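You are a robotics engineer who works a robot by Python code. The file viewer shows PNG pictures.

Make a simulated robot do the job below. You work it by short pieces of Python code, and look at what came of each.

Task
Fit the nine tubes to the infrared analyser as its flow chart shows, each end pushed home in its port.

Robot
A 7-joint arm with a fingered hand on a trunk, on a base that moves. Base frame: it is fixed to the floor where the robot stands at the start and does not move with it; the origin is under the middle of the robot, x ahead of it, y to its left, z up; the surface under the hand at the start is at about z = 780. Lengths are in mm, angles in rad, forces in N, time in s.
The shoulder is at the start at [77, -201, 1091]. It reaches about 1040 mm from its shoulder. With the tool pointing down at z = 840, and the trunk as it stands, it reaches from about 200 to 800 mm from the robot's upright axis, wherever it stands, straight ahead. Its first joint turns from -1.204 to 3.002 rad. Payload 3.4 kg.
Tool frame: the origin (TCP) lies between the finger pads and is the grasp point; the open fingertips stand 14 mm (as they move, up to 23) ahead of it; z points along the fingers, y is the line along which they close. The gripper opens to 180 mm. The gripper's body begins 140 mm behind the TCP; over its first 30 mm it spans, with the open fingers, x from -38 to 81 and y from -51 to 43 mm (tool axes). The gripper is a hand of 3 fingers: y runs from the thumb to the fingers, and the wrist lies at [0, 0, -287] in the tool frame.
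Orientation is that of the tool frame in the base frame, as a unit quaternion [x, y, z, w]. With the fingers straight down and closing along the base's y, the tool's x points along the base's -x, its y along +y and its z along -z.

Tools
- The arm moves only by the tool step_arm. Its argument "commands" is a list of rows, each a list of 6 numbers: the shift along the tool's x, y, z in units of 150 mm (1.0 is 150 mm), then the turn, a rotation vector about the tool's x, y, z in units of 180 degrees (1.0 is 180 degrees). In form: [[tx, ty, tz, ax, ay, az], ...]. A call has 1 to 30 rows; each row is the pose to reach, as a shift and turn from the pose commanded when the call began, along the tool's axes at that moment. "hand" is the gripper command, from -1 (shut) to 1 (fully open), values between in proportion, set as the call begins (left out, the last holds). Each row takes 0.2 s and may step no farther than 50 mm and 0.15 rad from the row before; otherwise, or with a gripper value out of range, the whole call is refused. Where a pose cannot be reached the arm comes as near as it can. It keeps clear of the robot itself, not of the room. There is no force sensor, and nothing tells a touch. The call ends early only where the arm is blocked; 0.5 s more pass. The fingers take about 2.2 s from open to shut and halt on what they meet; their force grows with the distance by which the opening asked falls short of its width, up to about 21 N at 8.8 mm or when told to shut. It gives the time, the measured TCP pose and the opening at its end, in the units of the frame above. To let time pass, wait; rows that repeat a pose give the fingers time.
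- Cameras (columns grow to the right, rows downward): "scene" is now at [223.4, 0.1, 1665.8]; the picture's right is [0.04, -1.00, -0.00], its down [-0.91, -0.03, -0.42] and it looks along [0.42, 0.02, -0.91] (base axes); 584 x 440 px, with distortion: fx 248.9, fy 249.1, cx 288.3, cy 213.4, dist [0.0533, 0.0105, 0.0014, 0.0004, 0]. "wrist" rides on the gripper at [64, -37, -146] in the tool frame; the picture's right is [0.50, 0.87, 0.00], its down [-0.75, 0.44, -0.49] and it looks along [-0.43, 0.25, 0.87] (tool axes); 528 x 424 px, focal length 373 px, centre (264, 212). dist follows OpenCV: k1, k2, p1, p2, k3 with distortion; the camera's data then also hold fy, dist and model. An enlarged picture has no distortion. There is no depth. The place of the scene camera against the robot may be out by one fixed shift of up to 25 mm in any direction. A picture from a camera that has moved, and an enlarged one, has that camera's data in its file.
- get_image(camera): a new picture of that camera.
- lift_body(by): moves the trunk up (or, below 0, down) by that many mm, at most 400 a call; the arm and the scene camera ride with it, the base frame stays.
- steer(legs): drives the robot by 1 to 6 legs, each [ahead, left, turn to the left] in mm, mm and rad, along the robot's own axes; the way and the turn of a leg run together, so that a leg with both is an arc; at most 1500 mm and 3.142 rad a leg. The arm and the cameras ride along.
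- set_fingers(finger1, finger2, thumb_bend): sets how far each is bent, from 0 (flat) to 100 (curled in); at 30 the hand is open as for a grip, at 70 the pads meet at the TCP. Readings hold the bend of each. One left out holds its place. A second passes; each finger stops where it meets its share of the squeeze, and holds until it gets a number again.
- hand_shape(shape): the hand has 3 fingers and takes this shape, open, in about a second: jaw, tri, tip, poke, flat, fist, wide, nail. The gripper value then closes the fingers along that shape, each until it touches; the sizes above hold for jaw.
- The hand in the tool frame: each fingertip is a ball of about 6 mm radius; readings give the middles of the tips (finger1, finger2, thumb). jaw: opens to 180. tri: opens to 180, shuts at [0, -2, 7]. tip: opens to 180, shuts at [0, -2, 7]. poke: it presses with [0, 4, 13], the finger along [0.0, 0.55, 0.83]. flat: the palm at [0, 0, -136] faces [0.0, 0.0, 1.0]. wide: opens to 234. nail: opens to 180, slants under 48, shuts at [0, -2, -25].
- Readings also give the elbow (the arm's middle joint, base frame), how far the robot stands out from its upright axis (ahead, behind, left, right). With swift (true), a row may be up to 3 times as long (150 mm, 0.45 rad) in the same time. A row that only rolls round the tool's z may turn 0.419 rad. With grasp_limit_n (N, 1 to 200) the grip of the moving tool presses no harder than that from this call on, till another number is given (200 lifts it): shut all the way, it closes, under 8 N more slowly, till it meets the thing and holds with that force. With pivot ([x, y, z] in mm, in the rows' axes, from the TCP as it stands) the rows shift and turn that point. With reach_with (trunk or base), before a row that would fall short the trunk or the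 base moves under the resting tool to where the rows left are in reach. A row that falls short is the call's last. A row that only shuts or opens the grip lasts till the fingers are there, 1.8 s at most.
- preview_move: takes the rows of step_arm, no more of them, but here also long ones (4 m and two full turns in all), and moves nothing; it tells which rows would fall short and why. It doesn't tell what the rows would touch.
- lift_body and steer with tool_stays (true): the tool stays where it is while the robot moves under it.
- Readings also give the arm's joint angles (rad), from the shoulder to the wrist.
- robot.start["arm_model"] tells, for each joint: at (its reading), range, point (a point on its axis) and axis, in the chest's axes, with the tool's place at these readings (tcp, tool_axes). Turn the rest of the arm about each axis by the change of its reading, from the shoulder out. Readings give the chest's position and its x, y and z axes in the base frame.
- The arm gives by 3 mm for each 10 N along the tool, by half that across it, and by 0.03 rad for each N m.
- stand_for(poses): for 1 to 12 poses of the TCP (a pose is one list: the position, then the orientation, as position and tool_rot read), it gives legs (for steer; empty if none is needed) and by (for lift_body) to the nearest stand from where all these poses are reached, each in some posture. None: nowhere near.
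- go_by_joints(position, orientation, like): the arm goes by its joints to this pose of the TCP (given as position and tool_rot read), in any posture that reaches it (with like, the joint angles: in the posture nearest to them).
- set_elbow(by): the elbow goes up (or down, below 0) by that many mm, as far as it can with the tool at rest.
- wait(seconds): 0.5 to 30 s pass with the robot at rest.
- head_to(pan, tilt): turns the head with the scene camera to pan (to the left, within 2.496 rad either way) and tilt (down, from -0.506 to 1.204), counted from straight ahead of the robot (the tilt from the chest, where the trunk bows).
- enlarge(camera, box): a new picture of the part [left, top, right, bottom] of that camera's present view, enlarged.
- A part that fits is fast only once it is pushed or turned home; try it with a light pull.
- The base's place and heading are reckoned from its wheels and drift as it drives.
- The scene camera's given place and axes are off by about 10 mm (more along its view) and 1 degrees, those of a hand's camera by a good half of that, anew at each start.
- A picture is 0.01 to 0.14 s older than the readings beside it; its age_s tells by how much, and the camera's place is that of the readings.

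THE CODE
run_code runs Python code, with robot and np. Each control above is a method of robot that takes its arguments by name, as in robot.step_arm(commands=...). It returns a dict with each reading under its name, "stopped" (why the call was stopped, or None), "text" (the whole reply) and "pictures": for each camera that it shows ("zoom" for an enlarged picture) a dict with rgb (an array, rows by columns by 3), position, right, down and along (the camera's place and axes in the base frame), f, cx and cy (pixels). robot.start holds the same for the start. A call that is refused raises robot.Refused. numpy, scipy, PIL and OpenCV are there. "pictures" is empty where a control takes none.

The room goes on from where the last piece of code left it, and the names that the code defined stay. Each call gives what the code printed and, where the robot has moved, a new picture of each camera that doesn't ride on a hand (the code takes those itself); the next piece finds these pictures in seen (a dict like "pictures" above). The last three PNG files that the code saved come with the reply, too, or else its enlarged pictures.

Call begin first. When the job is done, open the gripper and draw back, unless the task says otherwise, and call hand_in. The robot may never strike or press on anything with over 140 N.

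Request:
begin()

```text
The code runs in /workdir/runs/start0.
t: 0.0
position: [429.5, 109.2, 1234.5]
tool_rot: [0.0, 1.0, 0.001, -0.001]
grip_width: 179.8
shape: jaw
bend: [30.0, 30.0, 30.0]
fingertips: [[83.0, 48.2, 7.5], [-82.6, 48.7, 6.7], [-0.2, -96.2, 7.0]]
joint angles: [2.48, 0.093, -1.19, 1.433, 2.293, -2.009, 0.082]
elbow: [359.9, -207.8, 1354.9]
trunk travel left (down, up): [-200.0, 342.0]
robot x, y, heading: [-0.4, 0.0, 0.001]
stands out: [522.0, 256.0, 238.0, 285.0]
chest position: [62.1, -1.9, 1094.0]
chest axes: [[0.9809, 0.0003, -0.1947], [0.0, 1.0, 0.0017], [0.1947, -0.0017, 0.9809]]
head pan, tilt: [0.037, 1.134]
at 0 s; pictures: scene
```

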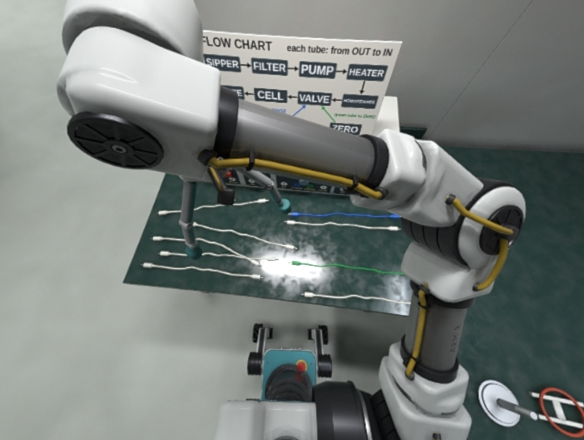

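```python
import json, time
from PIL import Image
print({k:v for k,v in robot.start.items() if k not in('pictures','text')})
print({k:v for k,v in robot.start['pictures']['scene'].items() if k!='rgb'})
r=robot.get_image(camera='wrist')
print(r['text'])
print({k:v for k,v in r['pictures']['wrist'].items() if k!='rgb'})
Image.fromarray(r['pictures']['wrist']['rgb']).save('w.png')
```

```text
{'stopped': None, 't': 0.0, 'position': [429.5, 109.2, 1234.5], 'tool_rot': [0.0, 1.0, 0.001, -0.001], 'grip_width': 179.8, 'shape': 'jaw', 'bend': [30.0, 30.0, 30.0], 'fingertips': [[83.0, 48.2, 7.5], [-82.6, 48.7, 6.7], [-0.2, -96.2, 7.0]], 'joint angles': [2.48, 0.093, -1.19, 1.433, 2.293, -2.009, 0.082], 'elbow': [359.9, -207.8, 1354.9], 'trunk travel left (down, up)': [-200.0, 342.0], 'robot x, y, heading': [-0.4, 0.0, 0.001], 'stands out': [522.0, 256.0, 238.0, 285.0], 'chest position': [62.1, -1.9, 1094.0], 'chest axes': [[0.9809, 0.0003, -0.1947], [0.0, 1.0, 0.0017], [0.1947, -0.0017, 0.9809]], 'head pan, tilt': [0.037, 1.134], 'arm_model': {'at': [2.47959, 0.0925, -1.18979, 1.43326, 2.29406, -2.00887, 0.08133], 'range': [[-1.15192, 2.96706], [-0.40143, 2.56563], [-2.56563, 2.56563], [0.03491, 2.51327], [-2.86234, 2.86234], [-2.00713, 2.00713], [-3.00197, 3.00197]], 'point': [[15.8, -124.2, 0.2], [15.7, -199.1, 0.3], [86.1, -209.6, 91.3], [242.4, -204.5, 312.9], [245.1, -108.8, 382.1], [272.4, 114.9, 491.5], [283.3, 114.7, 437.6]], 'axis': [[-0.0003, -1.0, 0.0017], [0.791, -0.0013, -0.6118], [0.6091, -0.0913, 0.7878], [-0.7555, -0.3691, 0.5413], [-0.1555, 0.9037, 0.399], [0.9771, 0.0814, 0.1966], [0.1975, -0.0025, -0.9803]], 'slides': [False, False, False, False, False, False, False], 'tcp': [329.1, 114.1, 209.9], 'tool_axes': [[-0.9803, 0.0, -0.1975], [0.0004, 1.0, -0.0025],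 [0.1975, -0.0025, -0.9803]]}}
{'position': array([2.2340e+02, 1.0000e-01, 1.6658e+03]), 'right': array([ 0.037 , -0.9993, -0.0018]), 'down': array([-0.9071, -0.0329, -0.4196]), 'along': array([ 0.4193,  0.0172, -0.9077]), 'f': 248.9, 'cx': 288.3, 'cy': 213.4, 'fy': 249.1, 'dist': array([0.0533, 0.0105, 0.0014, 0.0004, 0.    ]), 'model': 'radial', 'age_s': 0.028}
taken
{'position': array([ 366.5,   73.3, 1379. ]), 'right': array([-4.986e-01,  8.668e-01,  8.000e-04]), 'down': array([0.7549, 0.4337, 0.4921]), 'along': array([ 0.4262,  0.246 , -0.8705]), 'f': 372.9, 'cx': 264.0, 'cy': 212.0, 'age_s': 0.035}
at 0 s; pictures: w.png
```

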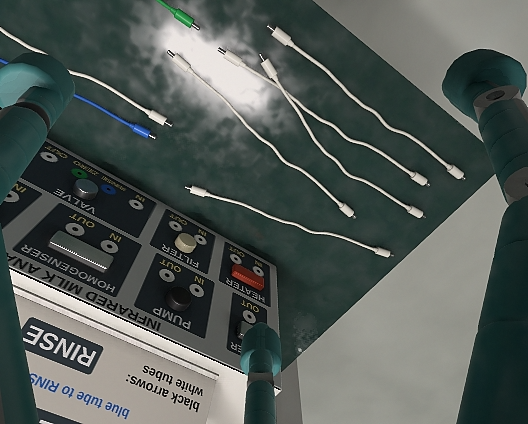

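```python
import cv2
from scipy.spatial.transform import Rotation as Rot
np.set_printoptions(precision=2,suppress=True,linewidth=160)
S={'r':robot.start}
def upd(r):
    if 'position' in r: S['r']=r
    if r.get('stopped'): print('STOPPED:',r['stopped'])
    return r
def pose():
    r=S['r']; return np.array(r['position'],float), Rot.from_quat(r['tool_rot']).as_matrix()
def rows_to(p1,R1,step=40,astep=0.12,p0=None,R0=None):
    if p0 is None: p0,R0=pose()
    d=R0.T@(np.array(p1,float)-p0); rv=Rot.from_matrix(R0.T@R1).as_rotvec()
    n=int(max(1,np.ceil(np.linalg.norm(d)/step),np.ceil(np.linalg.norm(rv)/astep)))
    return [list(np.r_[d*i/n/150,rv*i/n/np.pi]) for i in range(1,n+1)]
def move(p1,R1=None,step=40,astep=0.12,**kw):
    if R1 is None: R1=pose()[1]
    for it in range(6):
        rows=rows_to(p1,R1,step,astep)
        r=upd(robot.step_arm(commands=[[float(x) for x in q] for q in rows[:30]],**kw))
        if len(rows)<=30 or r.get('stopped'): break
    return r
def st():
    r=S['r']; print('t',r['t'],'pos',r['position'],'q',r['tool_rot'],'w',r['grip_width'],'J',r['joint angles'],'elbow',r['elbow'])
def save(name,rgb,sc=1):
    im=Image.fromarray(np.asarray(rgb).astype(np.uint8))
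    if sc!=1: im=im.resize((int(im.width*sc),int(im.height*sc)),Image.LANCZOS)
    im.save(name)
RD=np.array([[-1,0,0],[0,1,0],[0,0,-1.]])
print(robot.preview_move(commands=rows_to([330,-480,1150],RD,step=2000))['text'])
r=move([330,-480,1150],RD); st(); print(r['text'])
```

```text
would fall short: row 1 (row 1: joint 1, 6 at its end (1 is at the shoulder); short by 213.0 mm and 0.0 rad; another posture of the arm reaches the last pose; with reach_with the robot looks for a place from which the rows are in reach)
fingertips at the last pose, as now bent (base frame): [[246.0, -430.0, 1144.0], [412.0, -430.0, 1144.0], [329.0, -574.0, 1144.0]]
t 2.9 pos [365.5, -268.9, 1179.8] q [0.0, 1.0, 0.001, -0.001] w 179.8 J [2.948, 1.04, -1.751, 2.044, 2.538, -2.014, -0.393] elbow [168.5, -518.4, 1297.5]
t: 2.9
position: [365.5, -268.9, 1179.8]
tool_rot: [0.0, 1.0, 0.001, -0.001]
grip_width: 179.8
shape: jaw
bend: [30.0, 30.0, 30.0]
fingertips: [[83.0, 48.2, 7.5], [-82.6, 48.7, 6.7], [-0.2, -96.2, 7.0]]
joint angles: [2.948, 1.04, -1.751, 2.044, 2.538, -2.014, -0.393]
elbow: [168.5, -518.4, 1297.5]
out of reach, approached as far as the arm can: row 11 (row 11: joint 1, 6 at its end (1 is at the shoulder); short by 25.0 mm and 0.0 rad)
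joints allow a turn about the tool's z of: [3.316, -2.443]
trunk travel left (down, up): [-200.0, 342.0]
robot x, y, heading: [-0.4, 0.1, 0.001]
stands out: [458.0, 256.0, 238.0, 598.0]
chest position: [61.1, -5.2, 1092.9]
chest axes: [[0.9809, 0.0008, -0.1944], [0.0001, 1.0, 0.0049], [0.1944, -0.0048, 0.9809]]
head pan, tilt: [0.037, 1.134]
at 3 s; pictures: scene
```

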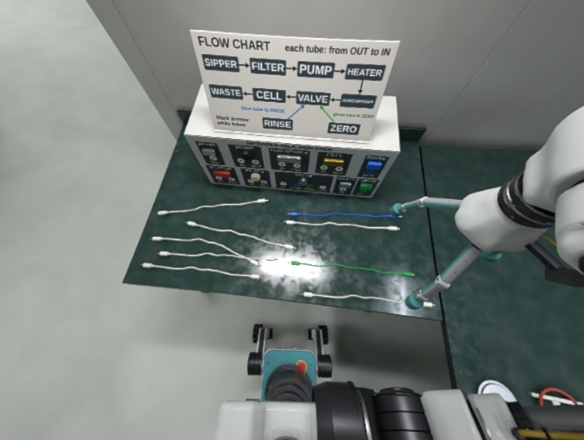

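```python
r=robot.enlarge(camera='scene',box=[180,20,420,150]); z1=r['pictures']['zoom']; save('a.png',z1['rgb']); print(r['text']); print({k:v for k,v in z1.items() if k!='rgb'}, z1['rgb'].shape)
r=robot.enlarge(camera='scene',box=[180,120,410,210]); z2=r['pictures']['zoom']; save('b.png',z2['rgb'])
r=robot.enlarge(camera='scene',box=[120,180,450,330]); z3=r['pictures']['zoom']; save('c.png',z3['rgb'])
```

```text
2.47 times; it has an f, cx and cy of its own
{'position': array([ 222.3,   -5.1, 1665.4]), 'right': array([ 0.04, -1.  , -0.01]), 'down': array([-0.91, -0.03, -0.42]), 'along': array([ 0.42,  0.02, -0.91]), 'f': 615.3, 'cx': 264.4, 'cy': 530.1, 'age_s': 0.033} (443, 584, 3)
at 3 s; pictures: a.png, b.png, c.png
```

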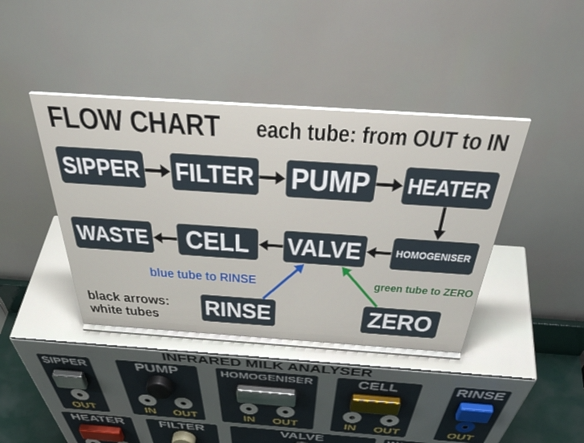

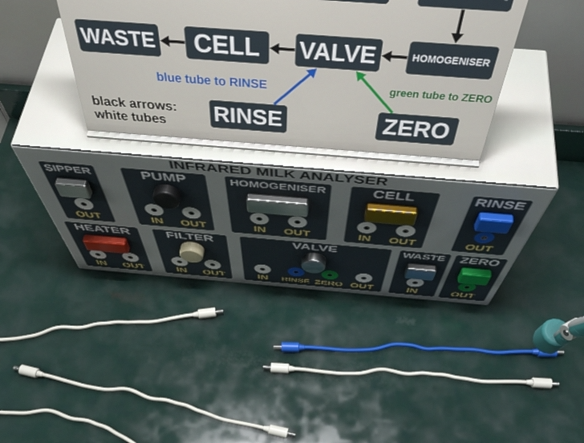

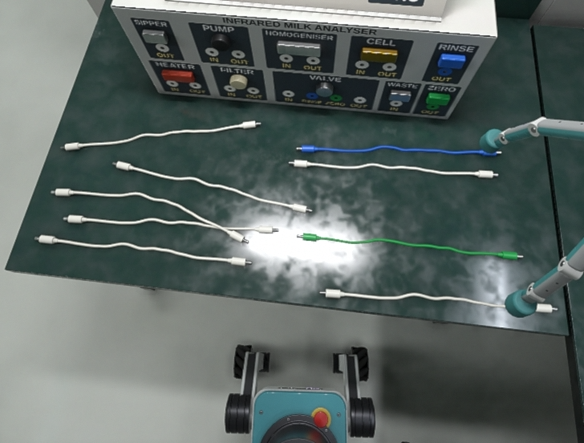

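```python
def ray(c,u,v):
    fy=c.get('fy',c['f'])
    x=(u-c['cx'])/c['f']; y=(v-c['cy'])/fy
    if 'dist' in c and c['dist'] is not None:
        K=np.array([[c['f'],0,c['cx']],[0,fy,c['cy']],[0,0,1]])
        x,y=cv2.undistortPoints(np.array([[[u,v]]],float),K,np.array(c['dist'],float))[0,0]
    d=np.array(c['right'])*x+np.array(c['down'])*y+np.array(c['along'])
    return np.array(c['position'],float),d/np.linalg.norm(d)
def onz(c,u,v,z):
    o,d=ray(c,u,v); return o+d*(z-o[2])/d[2]
def onx(c,u,v,x):
    o,d=ray(c,u,v); return o+d*(x-o[0])/d[0]
def proj(c,P):
    d=np.array(P,float)-c['position']
    x,y,z=d@c['right'],d@c['down'],d@c['along']
    return np.array([c['cx']+c['f']*x/z,c['cy']+c.get('fy',c['f'])*y/z]).T
for n,(a,b) in {'A':((70,146),(251,125)),'B':((122,165),(301,208)),'C':((61,192),(239,237)),'D':((74,218),(267,230)),'E':((46,239),(240,261)),'blue':((309,148),(492,152)),'F':((300,163),(486,174)),'green':((309,237),(511,255)),'G':((332,293),(546,308))}.items():
    A=onz(z3,*a,786);B=onz(z3,*b,786); print(n,A,B,np.linalg.norm(A-B))
for uv in [(155,95),(453,119),(5,269),(570,335)]: print(onz(z3,*uv,780))
x0=onz(z3,155,95,780)[0]
for n,uv in dict(sip=(83,200),pin=(152,209),pout=(192,212),hin=(259,219),hout=(296,222),cin=(372,228),cout=(409,231),rinse=(483,237),hein=(97,256),heout=(131,259),fin=(180,263),fout=(213,265),vin=(262,269),vr=(296,272),vz=(330,275),vout=(364,278),win=(415,282),zout=(468,286),tl=(12,145),tr=(557,188)).items():
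    print(n,onx(z2,*uv,x0))
```

```text
A [615.74 504.89 786.  ] [680.1 118.7 786. ] 391.5173613729084
B [575.58 383.68 786.  ] [494.71   2.43 786.  ] 389.73967327392285
C [511.4  497.38 786.  ] [431.22 122.34 786.  ] 383.5155299067836
D [457.79 457.05 786.  ] [447.15  68.18 786.  ] 389.01441107031377
E [413.7  501.82 786.  ] [384.81 116.15 786.  ] 386.75589979609845
blue [628.81 -10.22 786.  ] [ 632.92 -400.35  786.  ] 390.1562639292375
F [593.25   7.87 786.  ] [ 581.88 -380.64  786.  ] 388.67880347472925
green [436.14 -15.29 786.  ] [ 415.01 -405.57  786.  ] 390.85310312263664
G [332.17 -60.97 786.  ] [ 319.99 -454.11  786.  ] 393.3282782172982
[752.99 345.52 780.  ]
[ 713.63 -328.19  780.  ]
[354.43 568.66 780.  ]
[ 275.7  -491.46  780.  ]
sip [752.99 278.17 965.42]
pin [752.99 187.4  949.61]
pout [752.99 132.93 945.3 ]
hin [752.99  41.04 933.44]
hout [752.99 -10.45 928.82]
cin [ 752.99 -117.34  919.61]
cout [ 752.99 -169.96  914.89]
rinse [ 752.99 -276.32  905.35]
hein [752.99 295.33 826.14]
heout [752.99 243.62 820.3 ]
fin [752.99 168.17 812.76]
fout [752.99 116.71 809.68]
vin [752.99  40.04 802.03]
vr [752.99 -13.66 795.99]
vz [752.99 -67.84 789.9 ]
vout [ 752.99 -122.49  783.75]
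win [ 752.99 -205.08  775.99]
zout [ 752.99 -291.71  768.34]
tl [ 752.99  335.39 1068.9 ]
tr [ 752.99 -337.19 1015.94]
at 3 s; pictures: none, as the robot has not moved
```

```python
def hand(v,n=1,**kw):
    return upd(robot.step_arm(commands=[[0,0,0,0,0,0]]*n,hand=float(v),**kw))
def wimg():
    return robot.get_image(camera='wrist')['pictures']['wrist']
ims=[]
for sh in ['jaw','tip','nail']:
    r=upd(robot.hand_shape(shape=sh))
    for v in [0,-0.5,-0.7,-0.85,-1]:
        r=hand(v); print(sh,v,r['grip_width'],r['bend'],r['fingertips'],r['t'])
        if v in(-0.7,-1): ims.append(wimg()['rgb'])
save('a.png',np.vstack([np.hstack(ims[0::2]),np.hstack(ims[1::2])]))
st()
```

```text
jaw 0 90.6 [50.0, 50.0, 50.0] [[45.3, 24.6, 6.7], [-44.9, 26.4, 6.0], [0.0, -52.0, 6.9]] 6.3
jaw -0.5 45.9 [60.0, 60.0, 60.0] [[25.2, 15.3, 7.3], [-23.8, 14.3, 6.3], [0.3, -29.2, 6.0]] 7.8
jaw -0.7 27.1 [64.0, 64.0, 64.0] [[17.9, 9.2, 7.1], [-15.9, 9.9, 7.3], [0.3, -18.8, 7.5]] 9.3
jaw -0.85 13.9 [67.0, 67.0, 67.0] [[11.1, 5.9, 7.2], [-11.0, 6.8, 7.2], [-0.5, -12.3, 6.8]] 10.4
jaw -1 0.1 [71.0, 70.0, 71.0] [[3.2, 3.4, 6.6], [-4.1, 3.0, 7.2], [0.3, -2.5, 6.5]] 11.7
tip 0 89.4 [50.0, 50.0, 50.0] [[43.6, 26.5, 8.5], [-44.0, 24.7, 7.5], [0.2, -51.1, 7.1]] 14.7
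tip -0.5 44.1 [60.0, 60.0, 61.0] [[25.1, 14.5, 7.0], [-24.7, 14.3, 7.4], [-0.2, -29.4, 7.8]] 16.2
tip -0.7 27.7 [64.0, 64.0, 64.0] [[17.0, 9.3, 7.3], [-16.2, 10.8, 6.9], [0.5, -19.9, 6.3]] 17.4
tip -0.85 11.9 [67.0, 67.0, 67.0] [[11.0, 5.6, 7.2], [-11.1, 6.2, 6.7], [0.3, -12.5, 8.2]] 18.7
tip -1 0.0 [70.0, 71.0, 71.0] [[4.3, 3.5, 7.0], [-4.0, 3.2, 6.4], [-0.1, -3.4, 5.9]] 19.8
nail 0 89.3 [50.0, 50.0, 50.0] [[45.1, 25.1, 7.7], [-44.6, 25.5, 7.0], [0.7, -51.4, 7.7]] 22.8
nail -0.5 45.3 [64.0, 65.0, 48.0] [[25.1, 14.7, -25.3], [-24.5, 14.4, -24.7], [0.2, -29.0, -25.2]] 24.6
nail -0.7 27.2 [70.0, 70.0, 48.0] [[17.4, 10.0, -25.2], [-17.0, 10.7, -25.0], [0.5, -19.5, -25.1]] 25.9
nail -0.85 12.8 [72.0, 72.0, 48.0] [[11.4, 5.3, -24.4], [-10.4, 6.1, -24.5], [-0.2, -12.7, -24.1]] 27.1
nail -1 0.4 [75.0, 75.0, 50.0] [[3.7, 2.9, -26.8], [-4.3, 1.4, -25.1], [0.3, -3.2, -26.6]] 28.4
t 28.4 pos [364.4, -268.4, 1179.4] q [0.0, 1.0, 0.001, -0.001] w 0.4 J [2.948, 1.04, -1.747, 2.046, 2.539, -2.014, -0.389] elbow [164.7, -516.3, 1295.6]
at 28 s; pictures: scene, a.png
```

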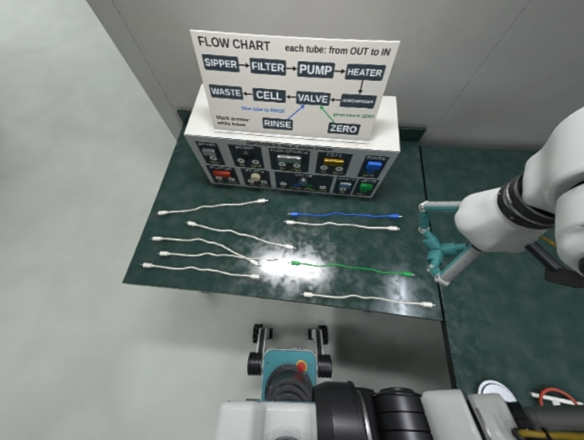

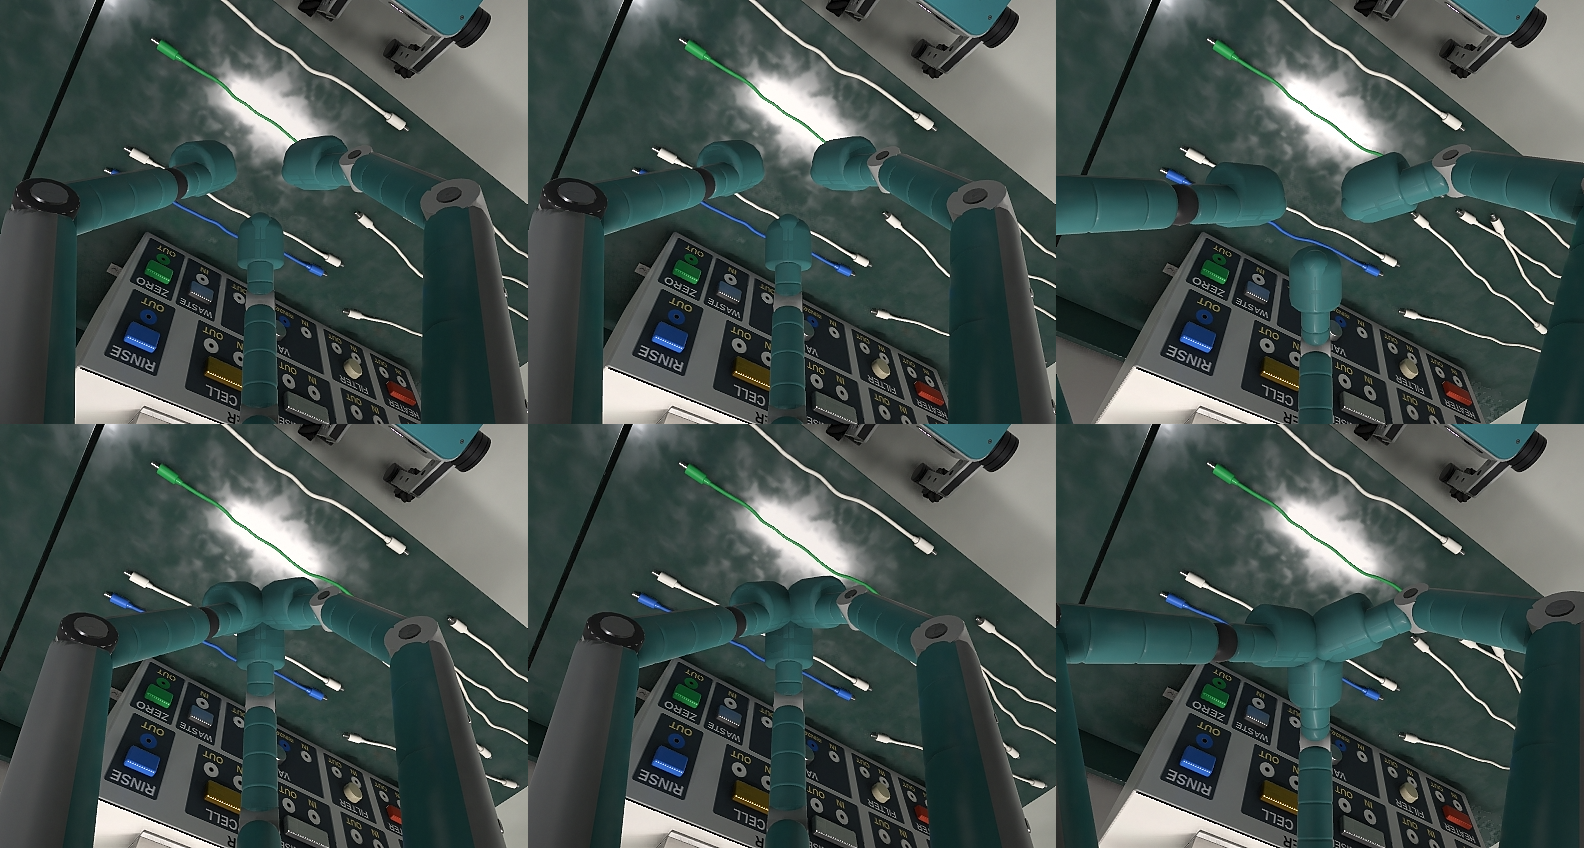

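```python
AM=robot.start['arm_model']
Q0=np.array(AM['at']); PT=np.array(AM['point']); AX=np.array(AM['axis']); AX/=np.linalg.norm(AX,axis=1)[:,None]; RNG=np.array(AM['range'])
def orth(M):
    u,s,v=np.linalg.svd(M); return u@v
T0p=np.array(AM['tcp']); T0R=orth(np.array(AM['tool_axes']).T)
def chest(r=None):
    r=r or S['r']; return np.array(r['chest position'],float), orth(np.array(r['chest axes']).T)
def fk(q,ch=None,full=False):
    cp,cR=ch or chest()
    R=cR.copy(); t=cp.copy(); pts=[];axs=[]
    for i in range(7):
        pts.append(R@PT[i]+t); axs.append(R@AX[i])
        Ri=cv2.Rodrigues(AX[i]*(q[i]-Q0[i]))[0]
        t=t+R@(PT[i]-Ri@PT[i]); R=R@Ri
    if full: return R@T0p+t,R@T0R,np.array(pts),np.array(axs)
    return R@T0p+t,R@T0R
p,R=fk(S['r']['joint angles']); print(p,pose()[0]); print(R,pose()[1])
r=upd(robot.hand_shape(shape='jaw')); r=hand(-0.8)
a=robot.enlarge(camera='wrist',box=[150,110,390,300])['pictures']['zoom']; save('a.png',a['rgb'],1.5)
b=robot.enlarge(camera='scene',box=[400,180,540,300])['pictures']['zoom']; save('b.png',b['rgb'],1.5)
print(r['fingertips'])
```

```text
[ 360.91 -266.55 1181.01] [ 364.4 -268.4 1179.4]
[[-1. -0.  0.]
 [-0.  1. -0.]
 [-0. -0. -1.]] [[-1.  0. -0.]
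 [-0.  1.  0.]
 [ 0.  0. -1.]]
[[11.1, 6.8, 6.7], [-13.3, 8.8, 7.4], [0.5, -15.4, 6.5]]
at 32 s; pictures: scene, a.png, b.png
```

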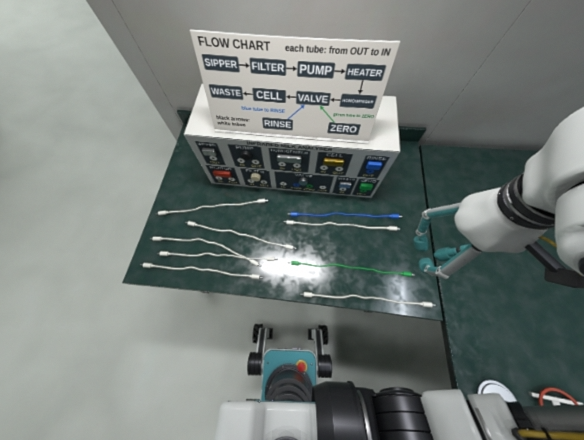

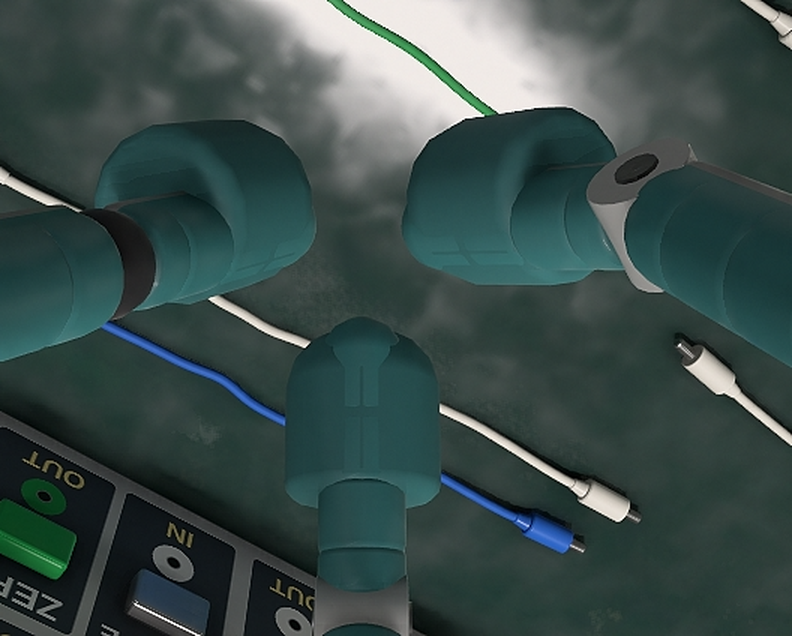

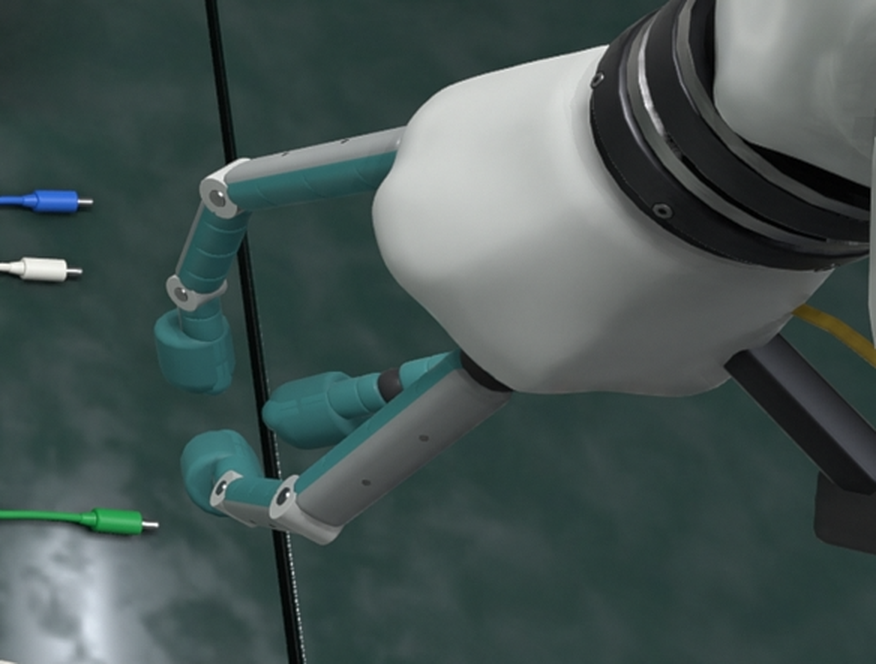

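```python
def tocam_tool(c):
    p,R=pose()
    d=dict(c); d['position']=R.T@(c['position']-p)
    for k in('right','down','along'): d[k]=R.T@c[k]
    return d
ct=tocam_tool(a); print({k:v for k,v in ct.items() if k!='rgb'})
def onplane(c,u,v,n,d0):
    o,d=ray(c,u,v); return o+d*(d0-o@n)/(d@n)
e1=np.array([np.cos(np.pi/6),0.5,0]); n1=np.array([0.5,-np.cos(np.pi/6),0])
P=onplane(ct,635/1.5,168/1.5,n1,7); print('distal joint r,z',P@e1,P[2])
ims=[];im2=[]
hand(1)
for b in [0,15,30,50,70,80,90,100]:
    r=upd(robot.set_fingers(finger1=b)); r=upd(robot.wait(seconds=1)); print(b,r['bend'],r['fingertips'])
    ims.append(wimg()['rgb']); im2.append(cv2.resize(robot.enlarge(camera='scene',box=[370,160,540,330])['pictures']['zoom']['rgb'],(528,400)))
save('a.png',np.vstack([np.hstack(ims[:4]),np.hstack(ims[4:])]),0.8)
save('b.png',np.vstack([np.hstack(im2[:4]),np.hstack(im2[4:])]),0.8)
```

```text
{'position': array([  63.79,  -36.51, -145.85]), 'right': array([ 0.5 ,  0.87, -0.  ]), 'down': array([-0.75,  0.43, -0.49]), 'along': array([-0.43,  0.25,  0.87]), 'f': 820.3, 'cx': 250.8, 'cy': 227.4, 'age_s': 0.048}
distal joint r,z 36.67212077466587 -21.244167490166944
0 [0.0, 30.0, 26.0] [[118.6, 69.4, -15.1], [-84.8, 47.7, 7.8], [0.1, -97.3, 8.6]]
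15 [15.0, 30.0, 26.0] [[102.3, 58.9, -2.1], [-84.8, 47.7, 7.8], [0.1, -97.3, 8.6]]
30 [30.0, 30.0, 26.0] [[83.8, 48.0, 7.8], [-84.8, 47.7, 7.8], [0.1, -97.3, 8.6]]
50 [50.0, 30.0, 26.0] [[44.8, 26.3, 6.8], [-84.8, 47.7, 7.8], [0.1, -97.3, 8.6]]
70 [70.0, 30.0, 26.0] [[5.9, 2.8, 7.1], [-84.8, 47.7, 7.8], [0.1, -97.3, 8.6]]
80 [80.0, 30.0, 26.0] [[-18.0, -9.6, -13.5], [-84.8, 47.7, 7.8], [0.1, -97.3, 8.6]]
90 [90.0, 30.0, 26.0] [[-31.9, -19.2, -40.7], [-84.8, 47.7, 7.8], [0.1, -97.3, 8.6]]
100 [100.0, 30.0, 26.0] [[-37.9, -22.0, -70.1], [-84.8, 47.7, 7.8], [0.1, -97.3, 8.6]]
at 52 s; pictures: scene, a.png, b.png
```

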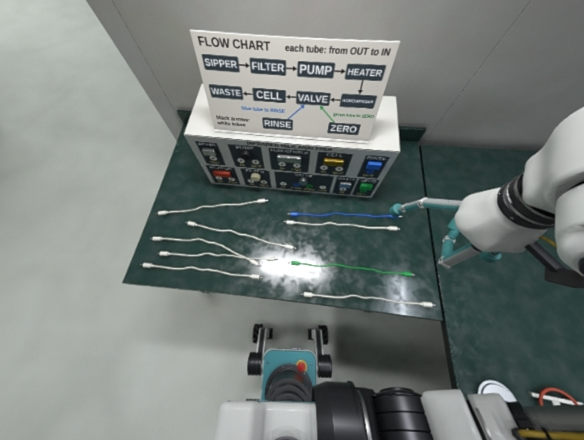

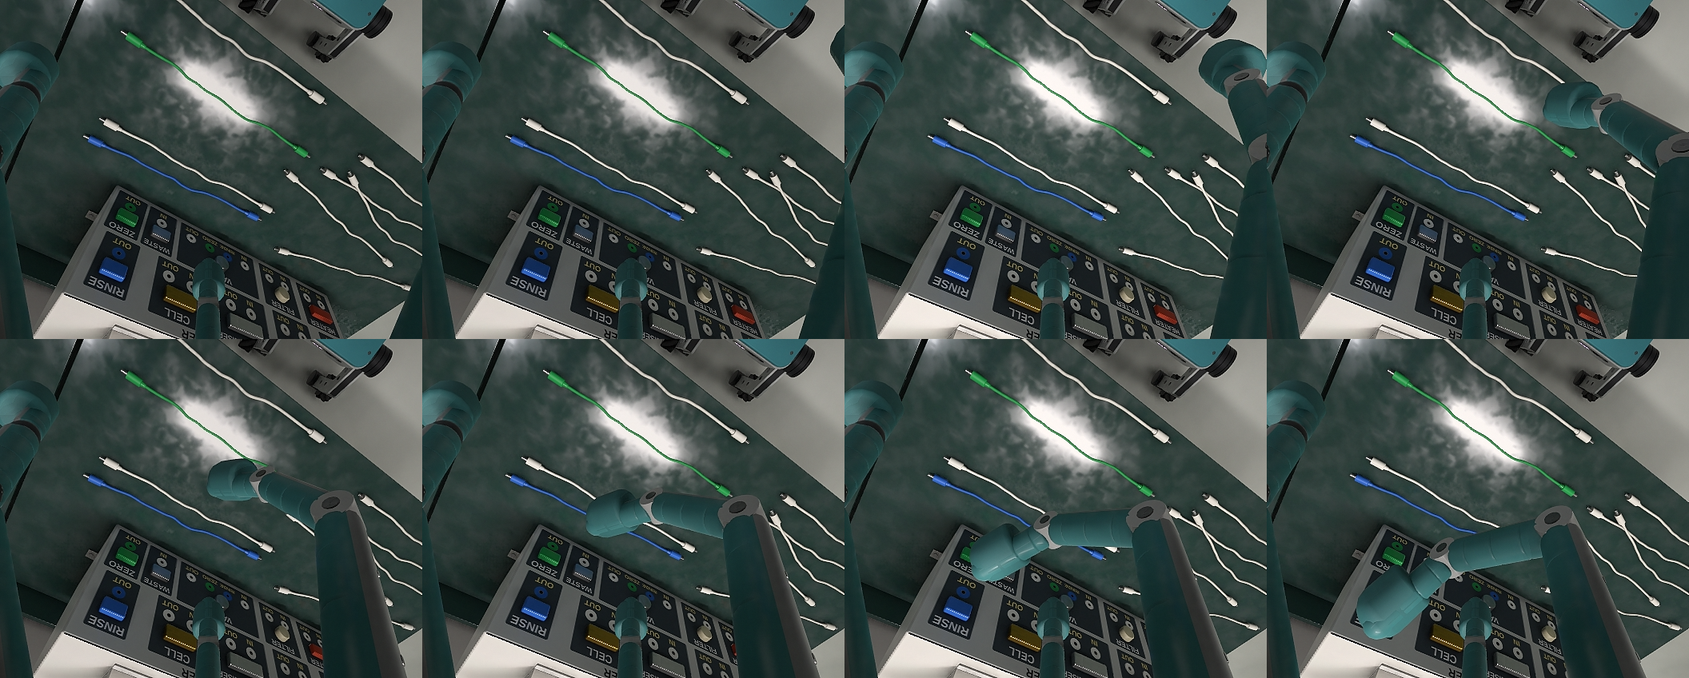

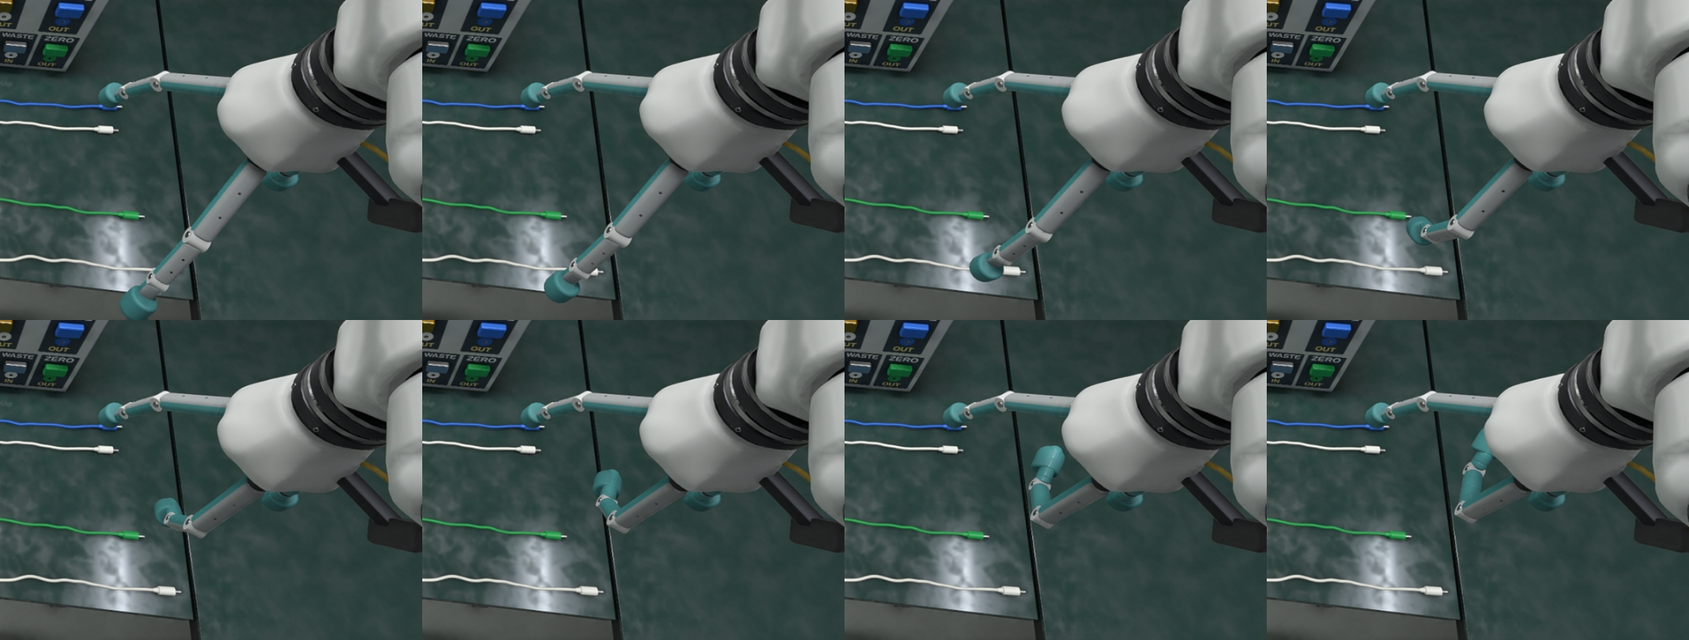

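```python
hand(1)
from scipy.optimize import least_squares
def Gtool(alpha,phi):
    al,ph=np.radians([alpha,phi]); e=np.array([np.cos(ph),np.sin(ph),0]); z=np.array([0,0,1.])
    n=np.sin(al)*e+np.cos(al)*z; u=np.cos(al)*e-np.sin(al)*z
    return np.array([n,np.cross(u,n),u]).T   # columns: n,left,up in the tool frame
def Rz(a): return Rot.from_euler('z',a,degrees=True).as_matrix()
def Ry(a): return Rot.from_euler('y',a,degrees=True).as_matrix()
def Rx(a): return Rot.from_euler('x',a,degrees=True).as_matrix()
def Rt(yaw,alpha=45,phi=-30): return Rz(yaw)@Gtool(alpha,phi).T
def ik(p,R,q0,ch=None,it=80,mid=0.0):
    q=np.array(q0,float); lo=RNG[:,0]+0.02; hi=RNG[:,1]-0.02
    for k in range(it):
        pp,RR,pts,axs=fk(q,ch,True)
        e=np.r_[(p-pp)/300,cv2.Rodrigues(R@RR.T)[0].ravel()]
        if np.linalg.norm(e)<1e-4 and (mid==0 or k>40): break
        J=np.vstack([np.cross(axs,pp-pts).T/300,axs.T])
        w=np.ones(7)
        for _ in range(3):
            Jw=J*w; Jp=Jw.T@np.linalg.inv(Jw@Jw.T+1e-4*np.eye(6)); dq=Jp@e
            if mid and k<it-10:
                u=(q-(lo+hi)/2)/((hi-lo)/2); dq=dq+(np.eye(7)-Jp@J)@(-mid*u**5*w)
            bad=((q>=hi)&(dq>0))|((q<=lo)&(dq<0))
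            if not bad.any(): break
            w[bad]=0
        s=max(1,np.abs(dq).max()/0.3); q=np.clip(q+dq/s,lo,hi)
    pp,RR=fk(q,ch); err=np.linalg.norm(np.r_[(p-pp),300*cv2.Rodrigues(R@RR.T)[0].ravel()])
    return q,err
def margin(q): return np.min(np.minimum(q-RNG[:,0],RNG[:,1]-q))
def iks(p,R,n=25,ch=None):
    rs=np.random.RandomState(0); out=[]
    for i in range(n):
        q,e=ik(np.array(p,float),R,rs.uniform(RNG[:,0],RNG[:,1]),ch,mid=0.5)
        if e<1 and not any(np.abs(q-o).max()<0.5 for o in out): out.append(q)
    return sorted(out,key=lambda q:-margin(q))
for p in [(700,280,950),(700,0,950),(700,-280,950),(700,280,850),(700,0,850),(700,-280,850)]:
    print(p)
    for q in iks(p,Rt(-3)): print('   ',q,round(margin(q),2),fk(q,None,True)[2][3])
```

```text
(700, 280, 950)
    [ 2.05 -0.28 -1.81  1.39  1.12 -1.44 -2.39] 0.12 [ 425.5   -68.96 1184.69]
    [ 2.08 -0.32 -1.71  1.   -1.97  1.39  0.38] 0.09 [ 416.07  -54.71 1196.64]
(700, 0, 950)
    [ 2.12  0.42 -1.73  1.76 -2.03  1.37  0.41] 0.64 [ 419.12 -333.13 1212.86]
    [ 2.11  0.45 -1.89  2.1   0.97 -1.4  -2.38] 0.42 [ 418.19 -345.   1202.01]
    [ 0.91 -0.35 -0.49  1.86 -0.41 -1.96  2.48] 0.05 [332.28 -57.38 839.81]
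    [ 0.88 -0.38 -0.16  2.03  2.68  1.96 -1.06] 0.02 [327.57 -55.6  836.12]
(700, -280, 950)
    [ 1.77  1.13 -1.31  1.92 -2.07  1.29 -0.18] 0.59 [ 268.95 -539.19 1097.97]
    [-0.31  2.36  0.26  2.24  0.85 -0.66 -2.46] 0.2 [ 237.92 -469.08 1319.7 ]
    [ 2.02  1.16 -1.8   2.25  0.9  -1.22 -2.9 ] 0.1 [ 255.37 -544.67 1126.76]
    [ 0.9   0.35 -0.22  2.16  0.31 -1.99  2.52] 0.02 [ 335.87 -329.38  831.65]
    [ 1.   -0.25  0.18  2.04 -0.32 -1.99  1.81] 0.02 [ 368.92 -114.28  853.38]
    [ 1.05 -0.38  0.63  2.18  2.73  1.94 -1.83] 0.02 [368.37 -78.02 869.92]
(700, 280, 850)
    [ 1.84 -0.28 -1.87  1.37  0.92 -1.44 -2.33] 0.12 [ 437.45  -67.81 1107.39]
    [ 1.91 -0.33 -1.76  1.03 -2.12  1.35  0.48] 0.07 [ 427.6   -50.27 1136.56]
(700, 0, 850)
    [ 1.98  0.4  -1.81  1.79 -2.21  1.32  0.54] 0.65 [ 436.42 -325.73 1159.87]
    [ 1.91  0.44 -1.95  2.08  0.73 -1.4  -2.31] 0.43 [ 435.08 -342.88 1128.  ]
    [ 0.69 -0.29 -0.54  1.87 -0.43 -1.76  2.52] 0.11 [275.25 -77.58 783.23]
    [ 0.66 -0.34 -0.18  2.03  2.72  1.74 -1.01] 0.06 [266.22 -68.63 781.34]
(700, -280, 850)
    [ 1.44  1.13 -1.17  1.95 -2.26  1.2  -0.14] 0.56 [ 262.09 -539.45 1039.24]
    [-0.55  2.34  0.23  2.2   0.47 -0.68 -2.19] 0.22 [ 285.57 -475.46 1268.3 ]
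    [ 1.81  1.16 -1.88  2.22  0.63 -1.11 -2.78] 0.22 [ 258.54 -545.07 1087.3 ]
    [ 0.68  0.05 -0.03  2.11 -0.01 -1.81  2.17] 0.2 [ 283.95 -219.96  763.74]
at 52 s; pictures: scene
```

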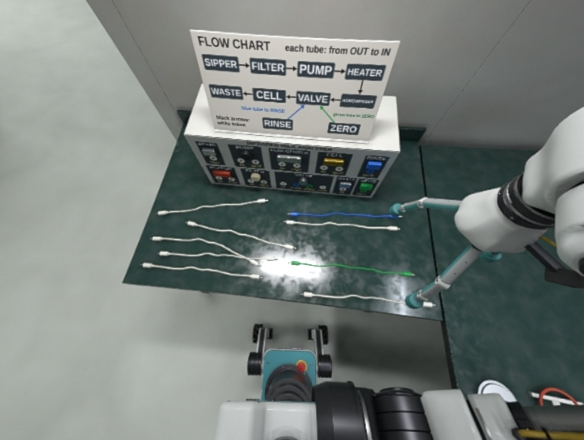

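```python
def quat(R): return [float(x) for x in Rot.from_matrix(R).as_quat()]
def goj(p,R,like):
    return upd(robot.go_by_joints(position=[float(x) for x in p],orientation=quat(R),like=[float(x) for x in like]))
QN=np.array([2.12,0.42,-1.73,1.76,-2.03,1.37,0.41])
p=np.array([520,-150,1080.]); R=Rt(-3,55)
q,e=ik(p,R,QN,mid=0.5); print(q,e)
r=goj(p,R,q); st(); print(r['text'])
w=wimg(); save('a.png',w['rgb'],1.5)
```

```text
[ 2.38  0.9  -1.51  2.11 -1.54  1.66  0.21] 0.006842201837746509
Traceback (most recent call last):
  File "code9", line 8, in <module>
    r=goj(p,R,q); st(); print(r['text'])
  File "code9", line 4, in goj
    return upd(robot.go_by_joints(position=[float(x) for x in p],orientation=quat(R),like=[float(x) for x in like]))
               ~~~~~~~~~~~~~~~~~~^^^^^^^^^^^^^^^^^^^^^^^^^^^^^^^^^^^^^^^^^^^^^^^^^^^^^^^^^^^^^^^^^^^^^^^^^^^^^^^^^^
Refused: it found no way there; nothing moved
at 52 s; pictures: scene
```

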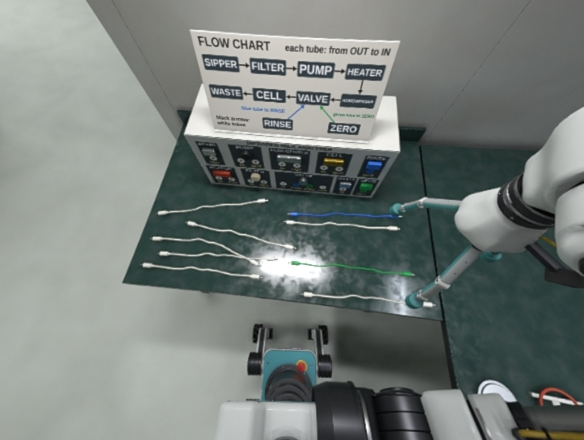

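```python
qa=np.array(S['r']['joint angles']); 
way=[qa,np.array([2.6,0.9,-1.6,2.05,2.0,-1.0,0.]),np.array([2.38,0.9,-1.51,2.11,1.5,-0.3,0]),np.array([2.38,0.9,-1.51,2.11,0,0.0,0]),np.array([2.38,0.9,-1.51,2.11,-1.54,0.3,0.1]),q]
for i in range(len(way)-1):
    for s in (0.5,1):
        qq=way[i]*(1-s)+way[i+1]*s; pp,RR,pts,_=fk(qq,None,True); print(i,s,pp,RR[:,2],pts[5],pts[3])
```

```text
0 0.5 [ 488.66 -143.16 1194.5 ] [ 0.31  0.32 -0.9 ] [ 400.93 -234.76 1452.23] [ 208.97 -504.43 1293.14]
0 1 [ 578.57  -21.88 1256.14] [ 0.5   0.62 -0.6 ] [ 435.82 -201.12 1429.38] [ 254.4  -486.51 1283.99]
1 0.5 [ 603.45   29.64 1325.96] [ 0.55  0.78 -0.29] [ 446.43 -195.5  1410.66] [ 273.86 -486.44 1264.39]
1 1 [ 579.77   67.7  1395.73] [0.44 0.9  0.02] [ 452.62 -189.83 1390.65] [ 291.13 -486.4  1242.84]
2 0.5 [ 524.38   71.09 1478.74] [0.4  0.89 0.23] [ 409.97 -184.14 1413.31] [ 291.13 -486.4  1242.84]
2 1 [ 439.15   99.45 1473.28] [0.26 0.93 0.25] [ 365.31 -168.78 1401.76] [ 291.13 -486.4  1242.84]
3 0.5 [ 410.93  125.77 1390.76] [0.24 0.97 0.1 ] [ 342.45 -151.6  1360.92] [ 291.13 -486.4  1242.84]
3 1 [ 476.41  117.99 1313.86] [0.42 0.91 0.  ] [ 355.56 -142.61 1313.66] [ 291.13 -486.4  1242.84]
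4 0.5 [ 538.42   19.9  1163.36] [ 0.64  0.56 -0.53] [ 355.49 -142.02 1314.47] [ 291.33 -485.85 1243.57]
4 1 [ 520. -150. 1080.] [ 0.57 -0.03 -0.82] [ 355.42 -141.43 1315.27] [ 291.52 -485.29 1244.31]
at 52 s; pictures: none, as the robot has not moved
```

```python
hand(0)
for qq in [way[1],np.array([2.38,0.9,-1.51,2.11,1.2,-0.3,0]),np.array([2.38,0.9,-1.51,2.11,-1.2,0.4,0.1]),q]:
    pp,RR=fk(qq)
    try:
        r=goj(pp,RR,qq); st()
    except robot.Refused as ex:
        print('refused',ex); break
r=hand(1)
w=wimg(); save('a.png',w['rgb'],1.5)
```

```text
t 56.5 pos [577.9, -21.8, 1256.9] q [0.116, 0.888, 0.381, 0.231] w 90.2 J [2.562, 0.902, -1.536, 2.059, 1.976, -1.033, 0.028] elbow [257.8, -482.4, 1277.2]
t 59.0 pos [583.3, 60.5, 1425.1] q [-0.144, 0.662, 0.547, 0.492] w 90.2 J [2.419, 0.899, -1.552, 2.11, 1.176, -0.276, 0.038] elbow [290.4, -480.7, 1251.6]
t 62.7 pos [450.8, 121.3, 1293.0] q [0.75, -0.084, 0.164, -0.635] w 90.2 J [2.508, 0.901, -1.665, 2.121, -1.073, 0.319, 0.005] elbow [277.6, -482.7, 1264.8]
t 66.0 pos [523.0, -149.8, 1077.2] q [0.914, -0.271, 0.293, -0.068] w 90.2 J [2.365, 0.887, -1.473, 2.112, -1.546, 1.682, 0.216] elbow [298.4, -479.0, 1243.4]
at 67 s; pictures: scene, a.png
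```

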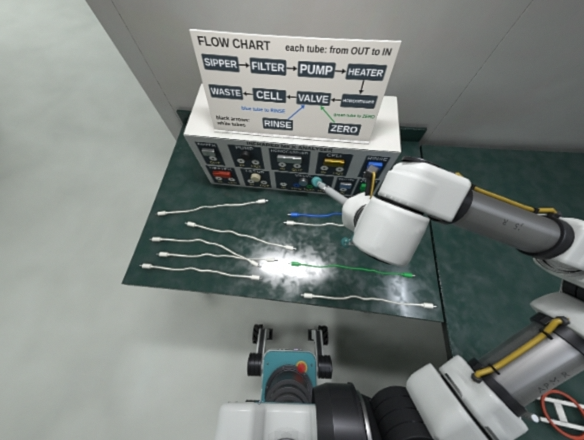

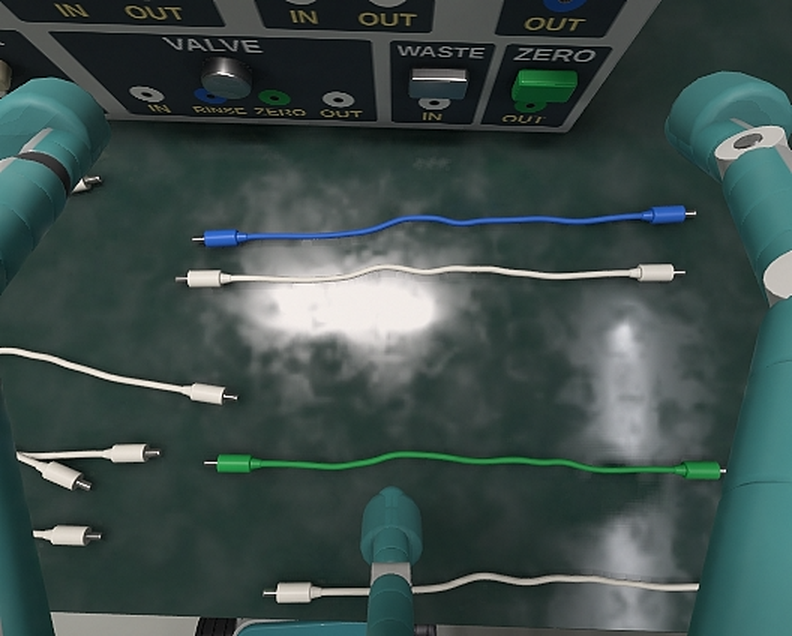

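```python
def curq(): return np.array(S['r']['joint angles'])
def prev(p,R):
    t=robot.preview_move(commands=[[float(x) for x in q] for q in rows_to(p,R,step=2000,astep=10)])['text']; return t.split('\n')[0]
for p,R in [((620,-170,980),Rt(-3,20)),((620,0,980),Rt(-3,20)),((630,200,980),Rt(-3,20))]:
    q,e=ik(np.array(p),R,curq(),mid=0.5); print(q,e,fk(q,None,True)[2][[3,5]].ravel(),prev(p,R))
V=[]
def view():
    w=wimg(); w['tp'],w['tR']=pose(); w['q']=curq(); V.append(w); return w
r=move((620,-170,980),Rt(-3,20)); st(); w=view(); save('a.png',w['rgb'],1.5)
r=move((620,0,980),Rt(-3,20)); st(); w=view(); save('b.png',w['rgb'],1.5)
r=move((630,200,980),Rt(-3,20)); st(); w=view(); save('c.png',w['rgb'],1.5)
```

```text
[ 2.    0.99 -1.63  2.48 -2.61  1.53  0.52] 1.2285851710175652e-05 [ 309.64 -508.19 1138.83  350.43 -155.91 1078.21] every row is in reach
[ 2.37  0.25 -1.97  2.21 -2.35  1.59  1.07] 0.015908049401937237 [ 397.99 -269.81 1292.01  350.45   14.12 1078.26] every row is in reach
[ 2.3  -0.23 -1.87  1.68 -2.22  1.59  0.99] 0.01446532820385688 [ 398.93  -87.87 1266.81  360.44  214.1  1078.25] every row is in reach
t 69.1 pos [617.5, -168.9, 979.8] q [0.786, -0.233, 0.557, -0.134] w 177.6 J [2.035, 0.969, -1.693, 2.482, -2.613, 1.532, 0.569] elbow [310.7, -499.2, 1160.4]
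t 70.7 pos [621.2, -0.2, 980.2] q [0.786, -0.234, 0.556, -0.135] w 177.6 J [2.108, 0.365, -1.747, 2.241, -2.492, 1.765, 0.855] elbow [427.3, -309.5, 1217.2]
t 72.7 pos [629.9, 201.6, 981.7] q [0.785, -0.231, 0.559, -0.135] w 177.6 J [2.112, -0.187, -1.796, 1.693, -2.382, 1.691, 0.915] elbow [418.1, -96.8, 1238.1]
at 73 s; pictures: scene, a.png, b.png, c.png
```

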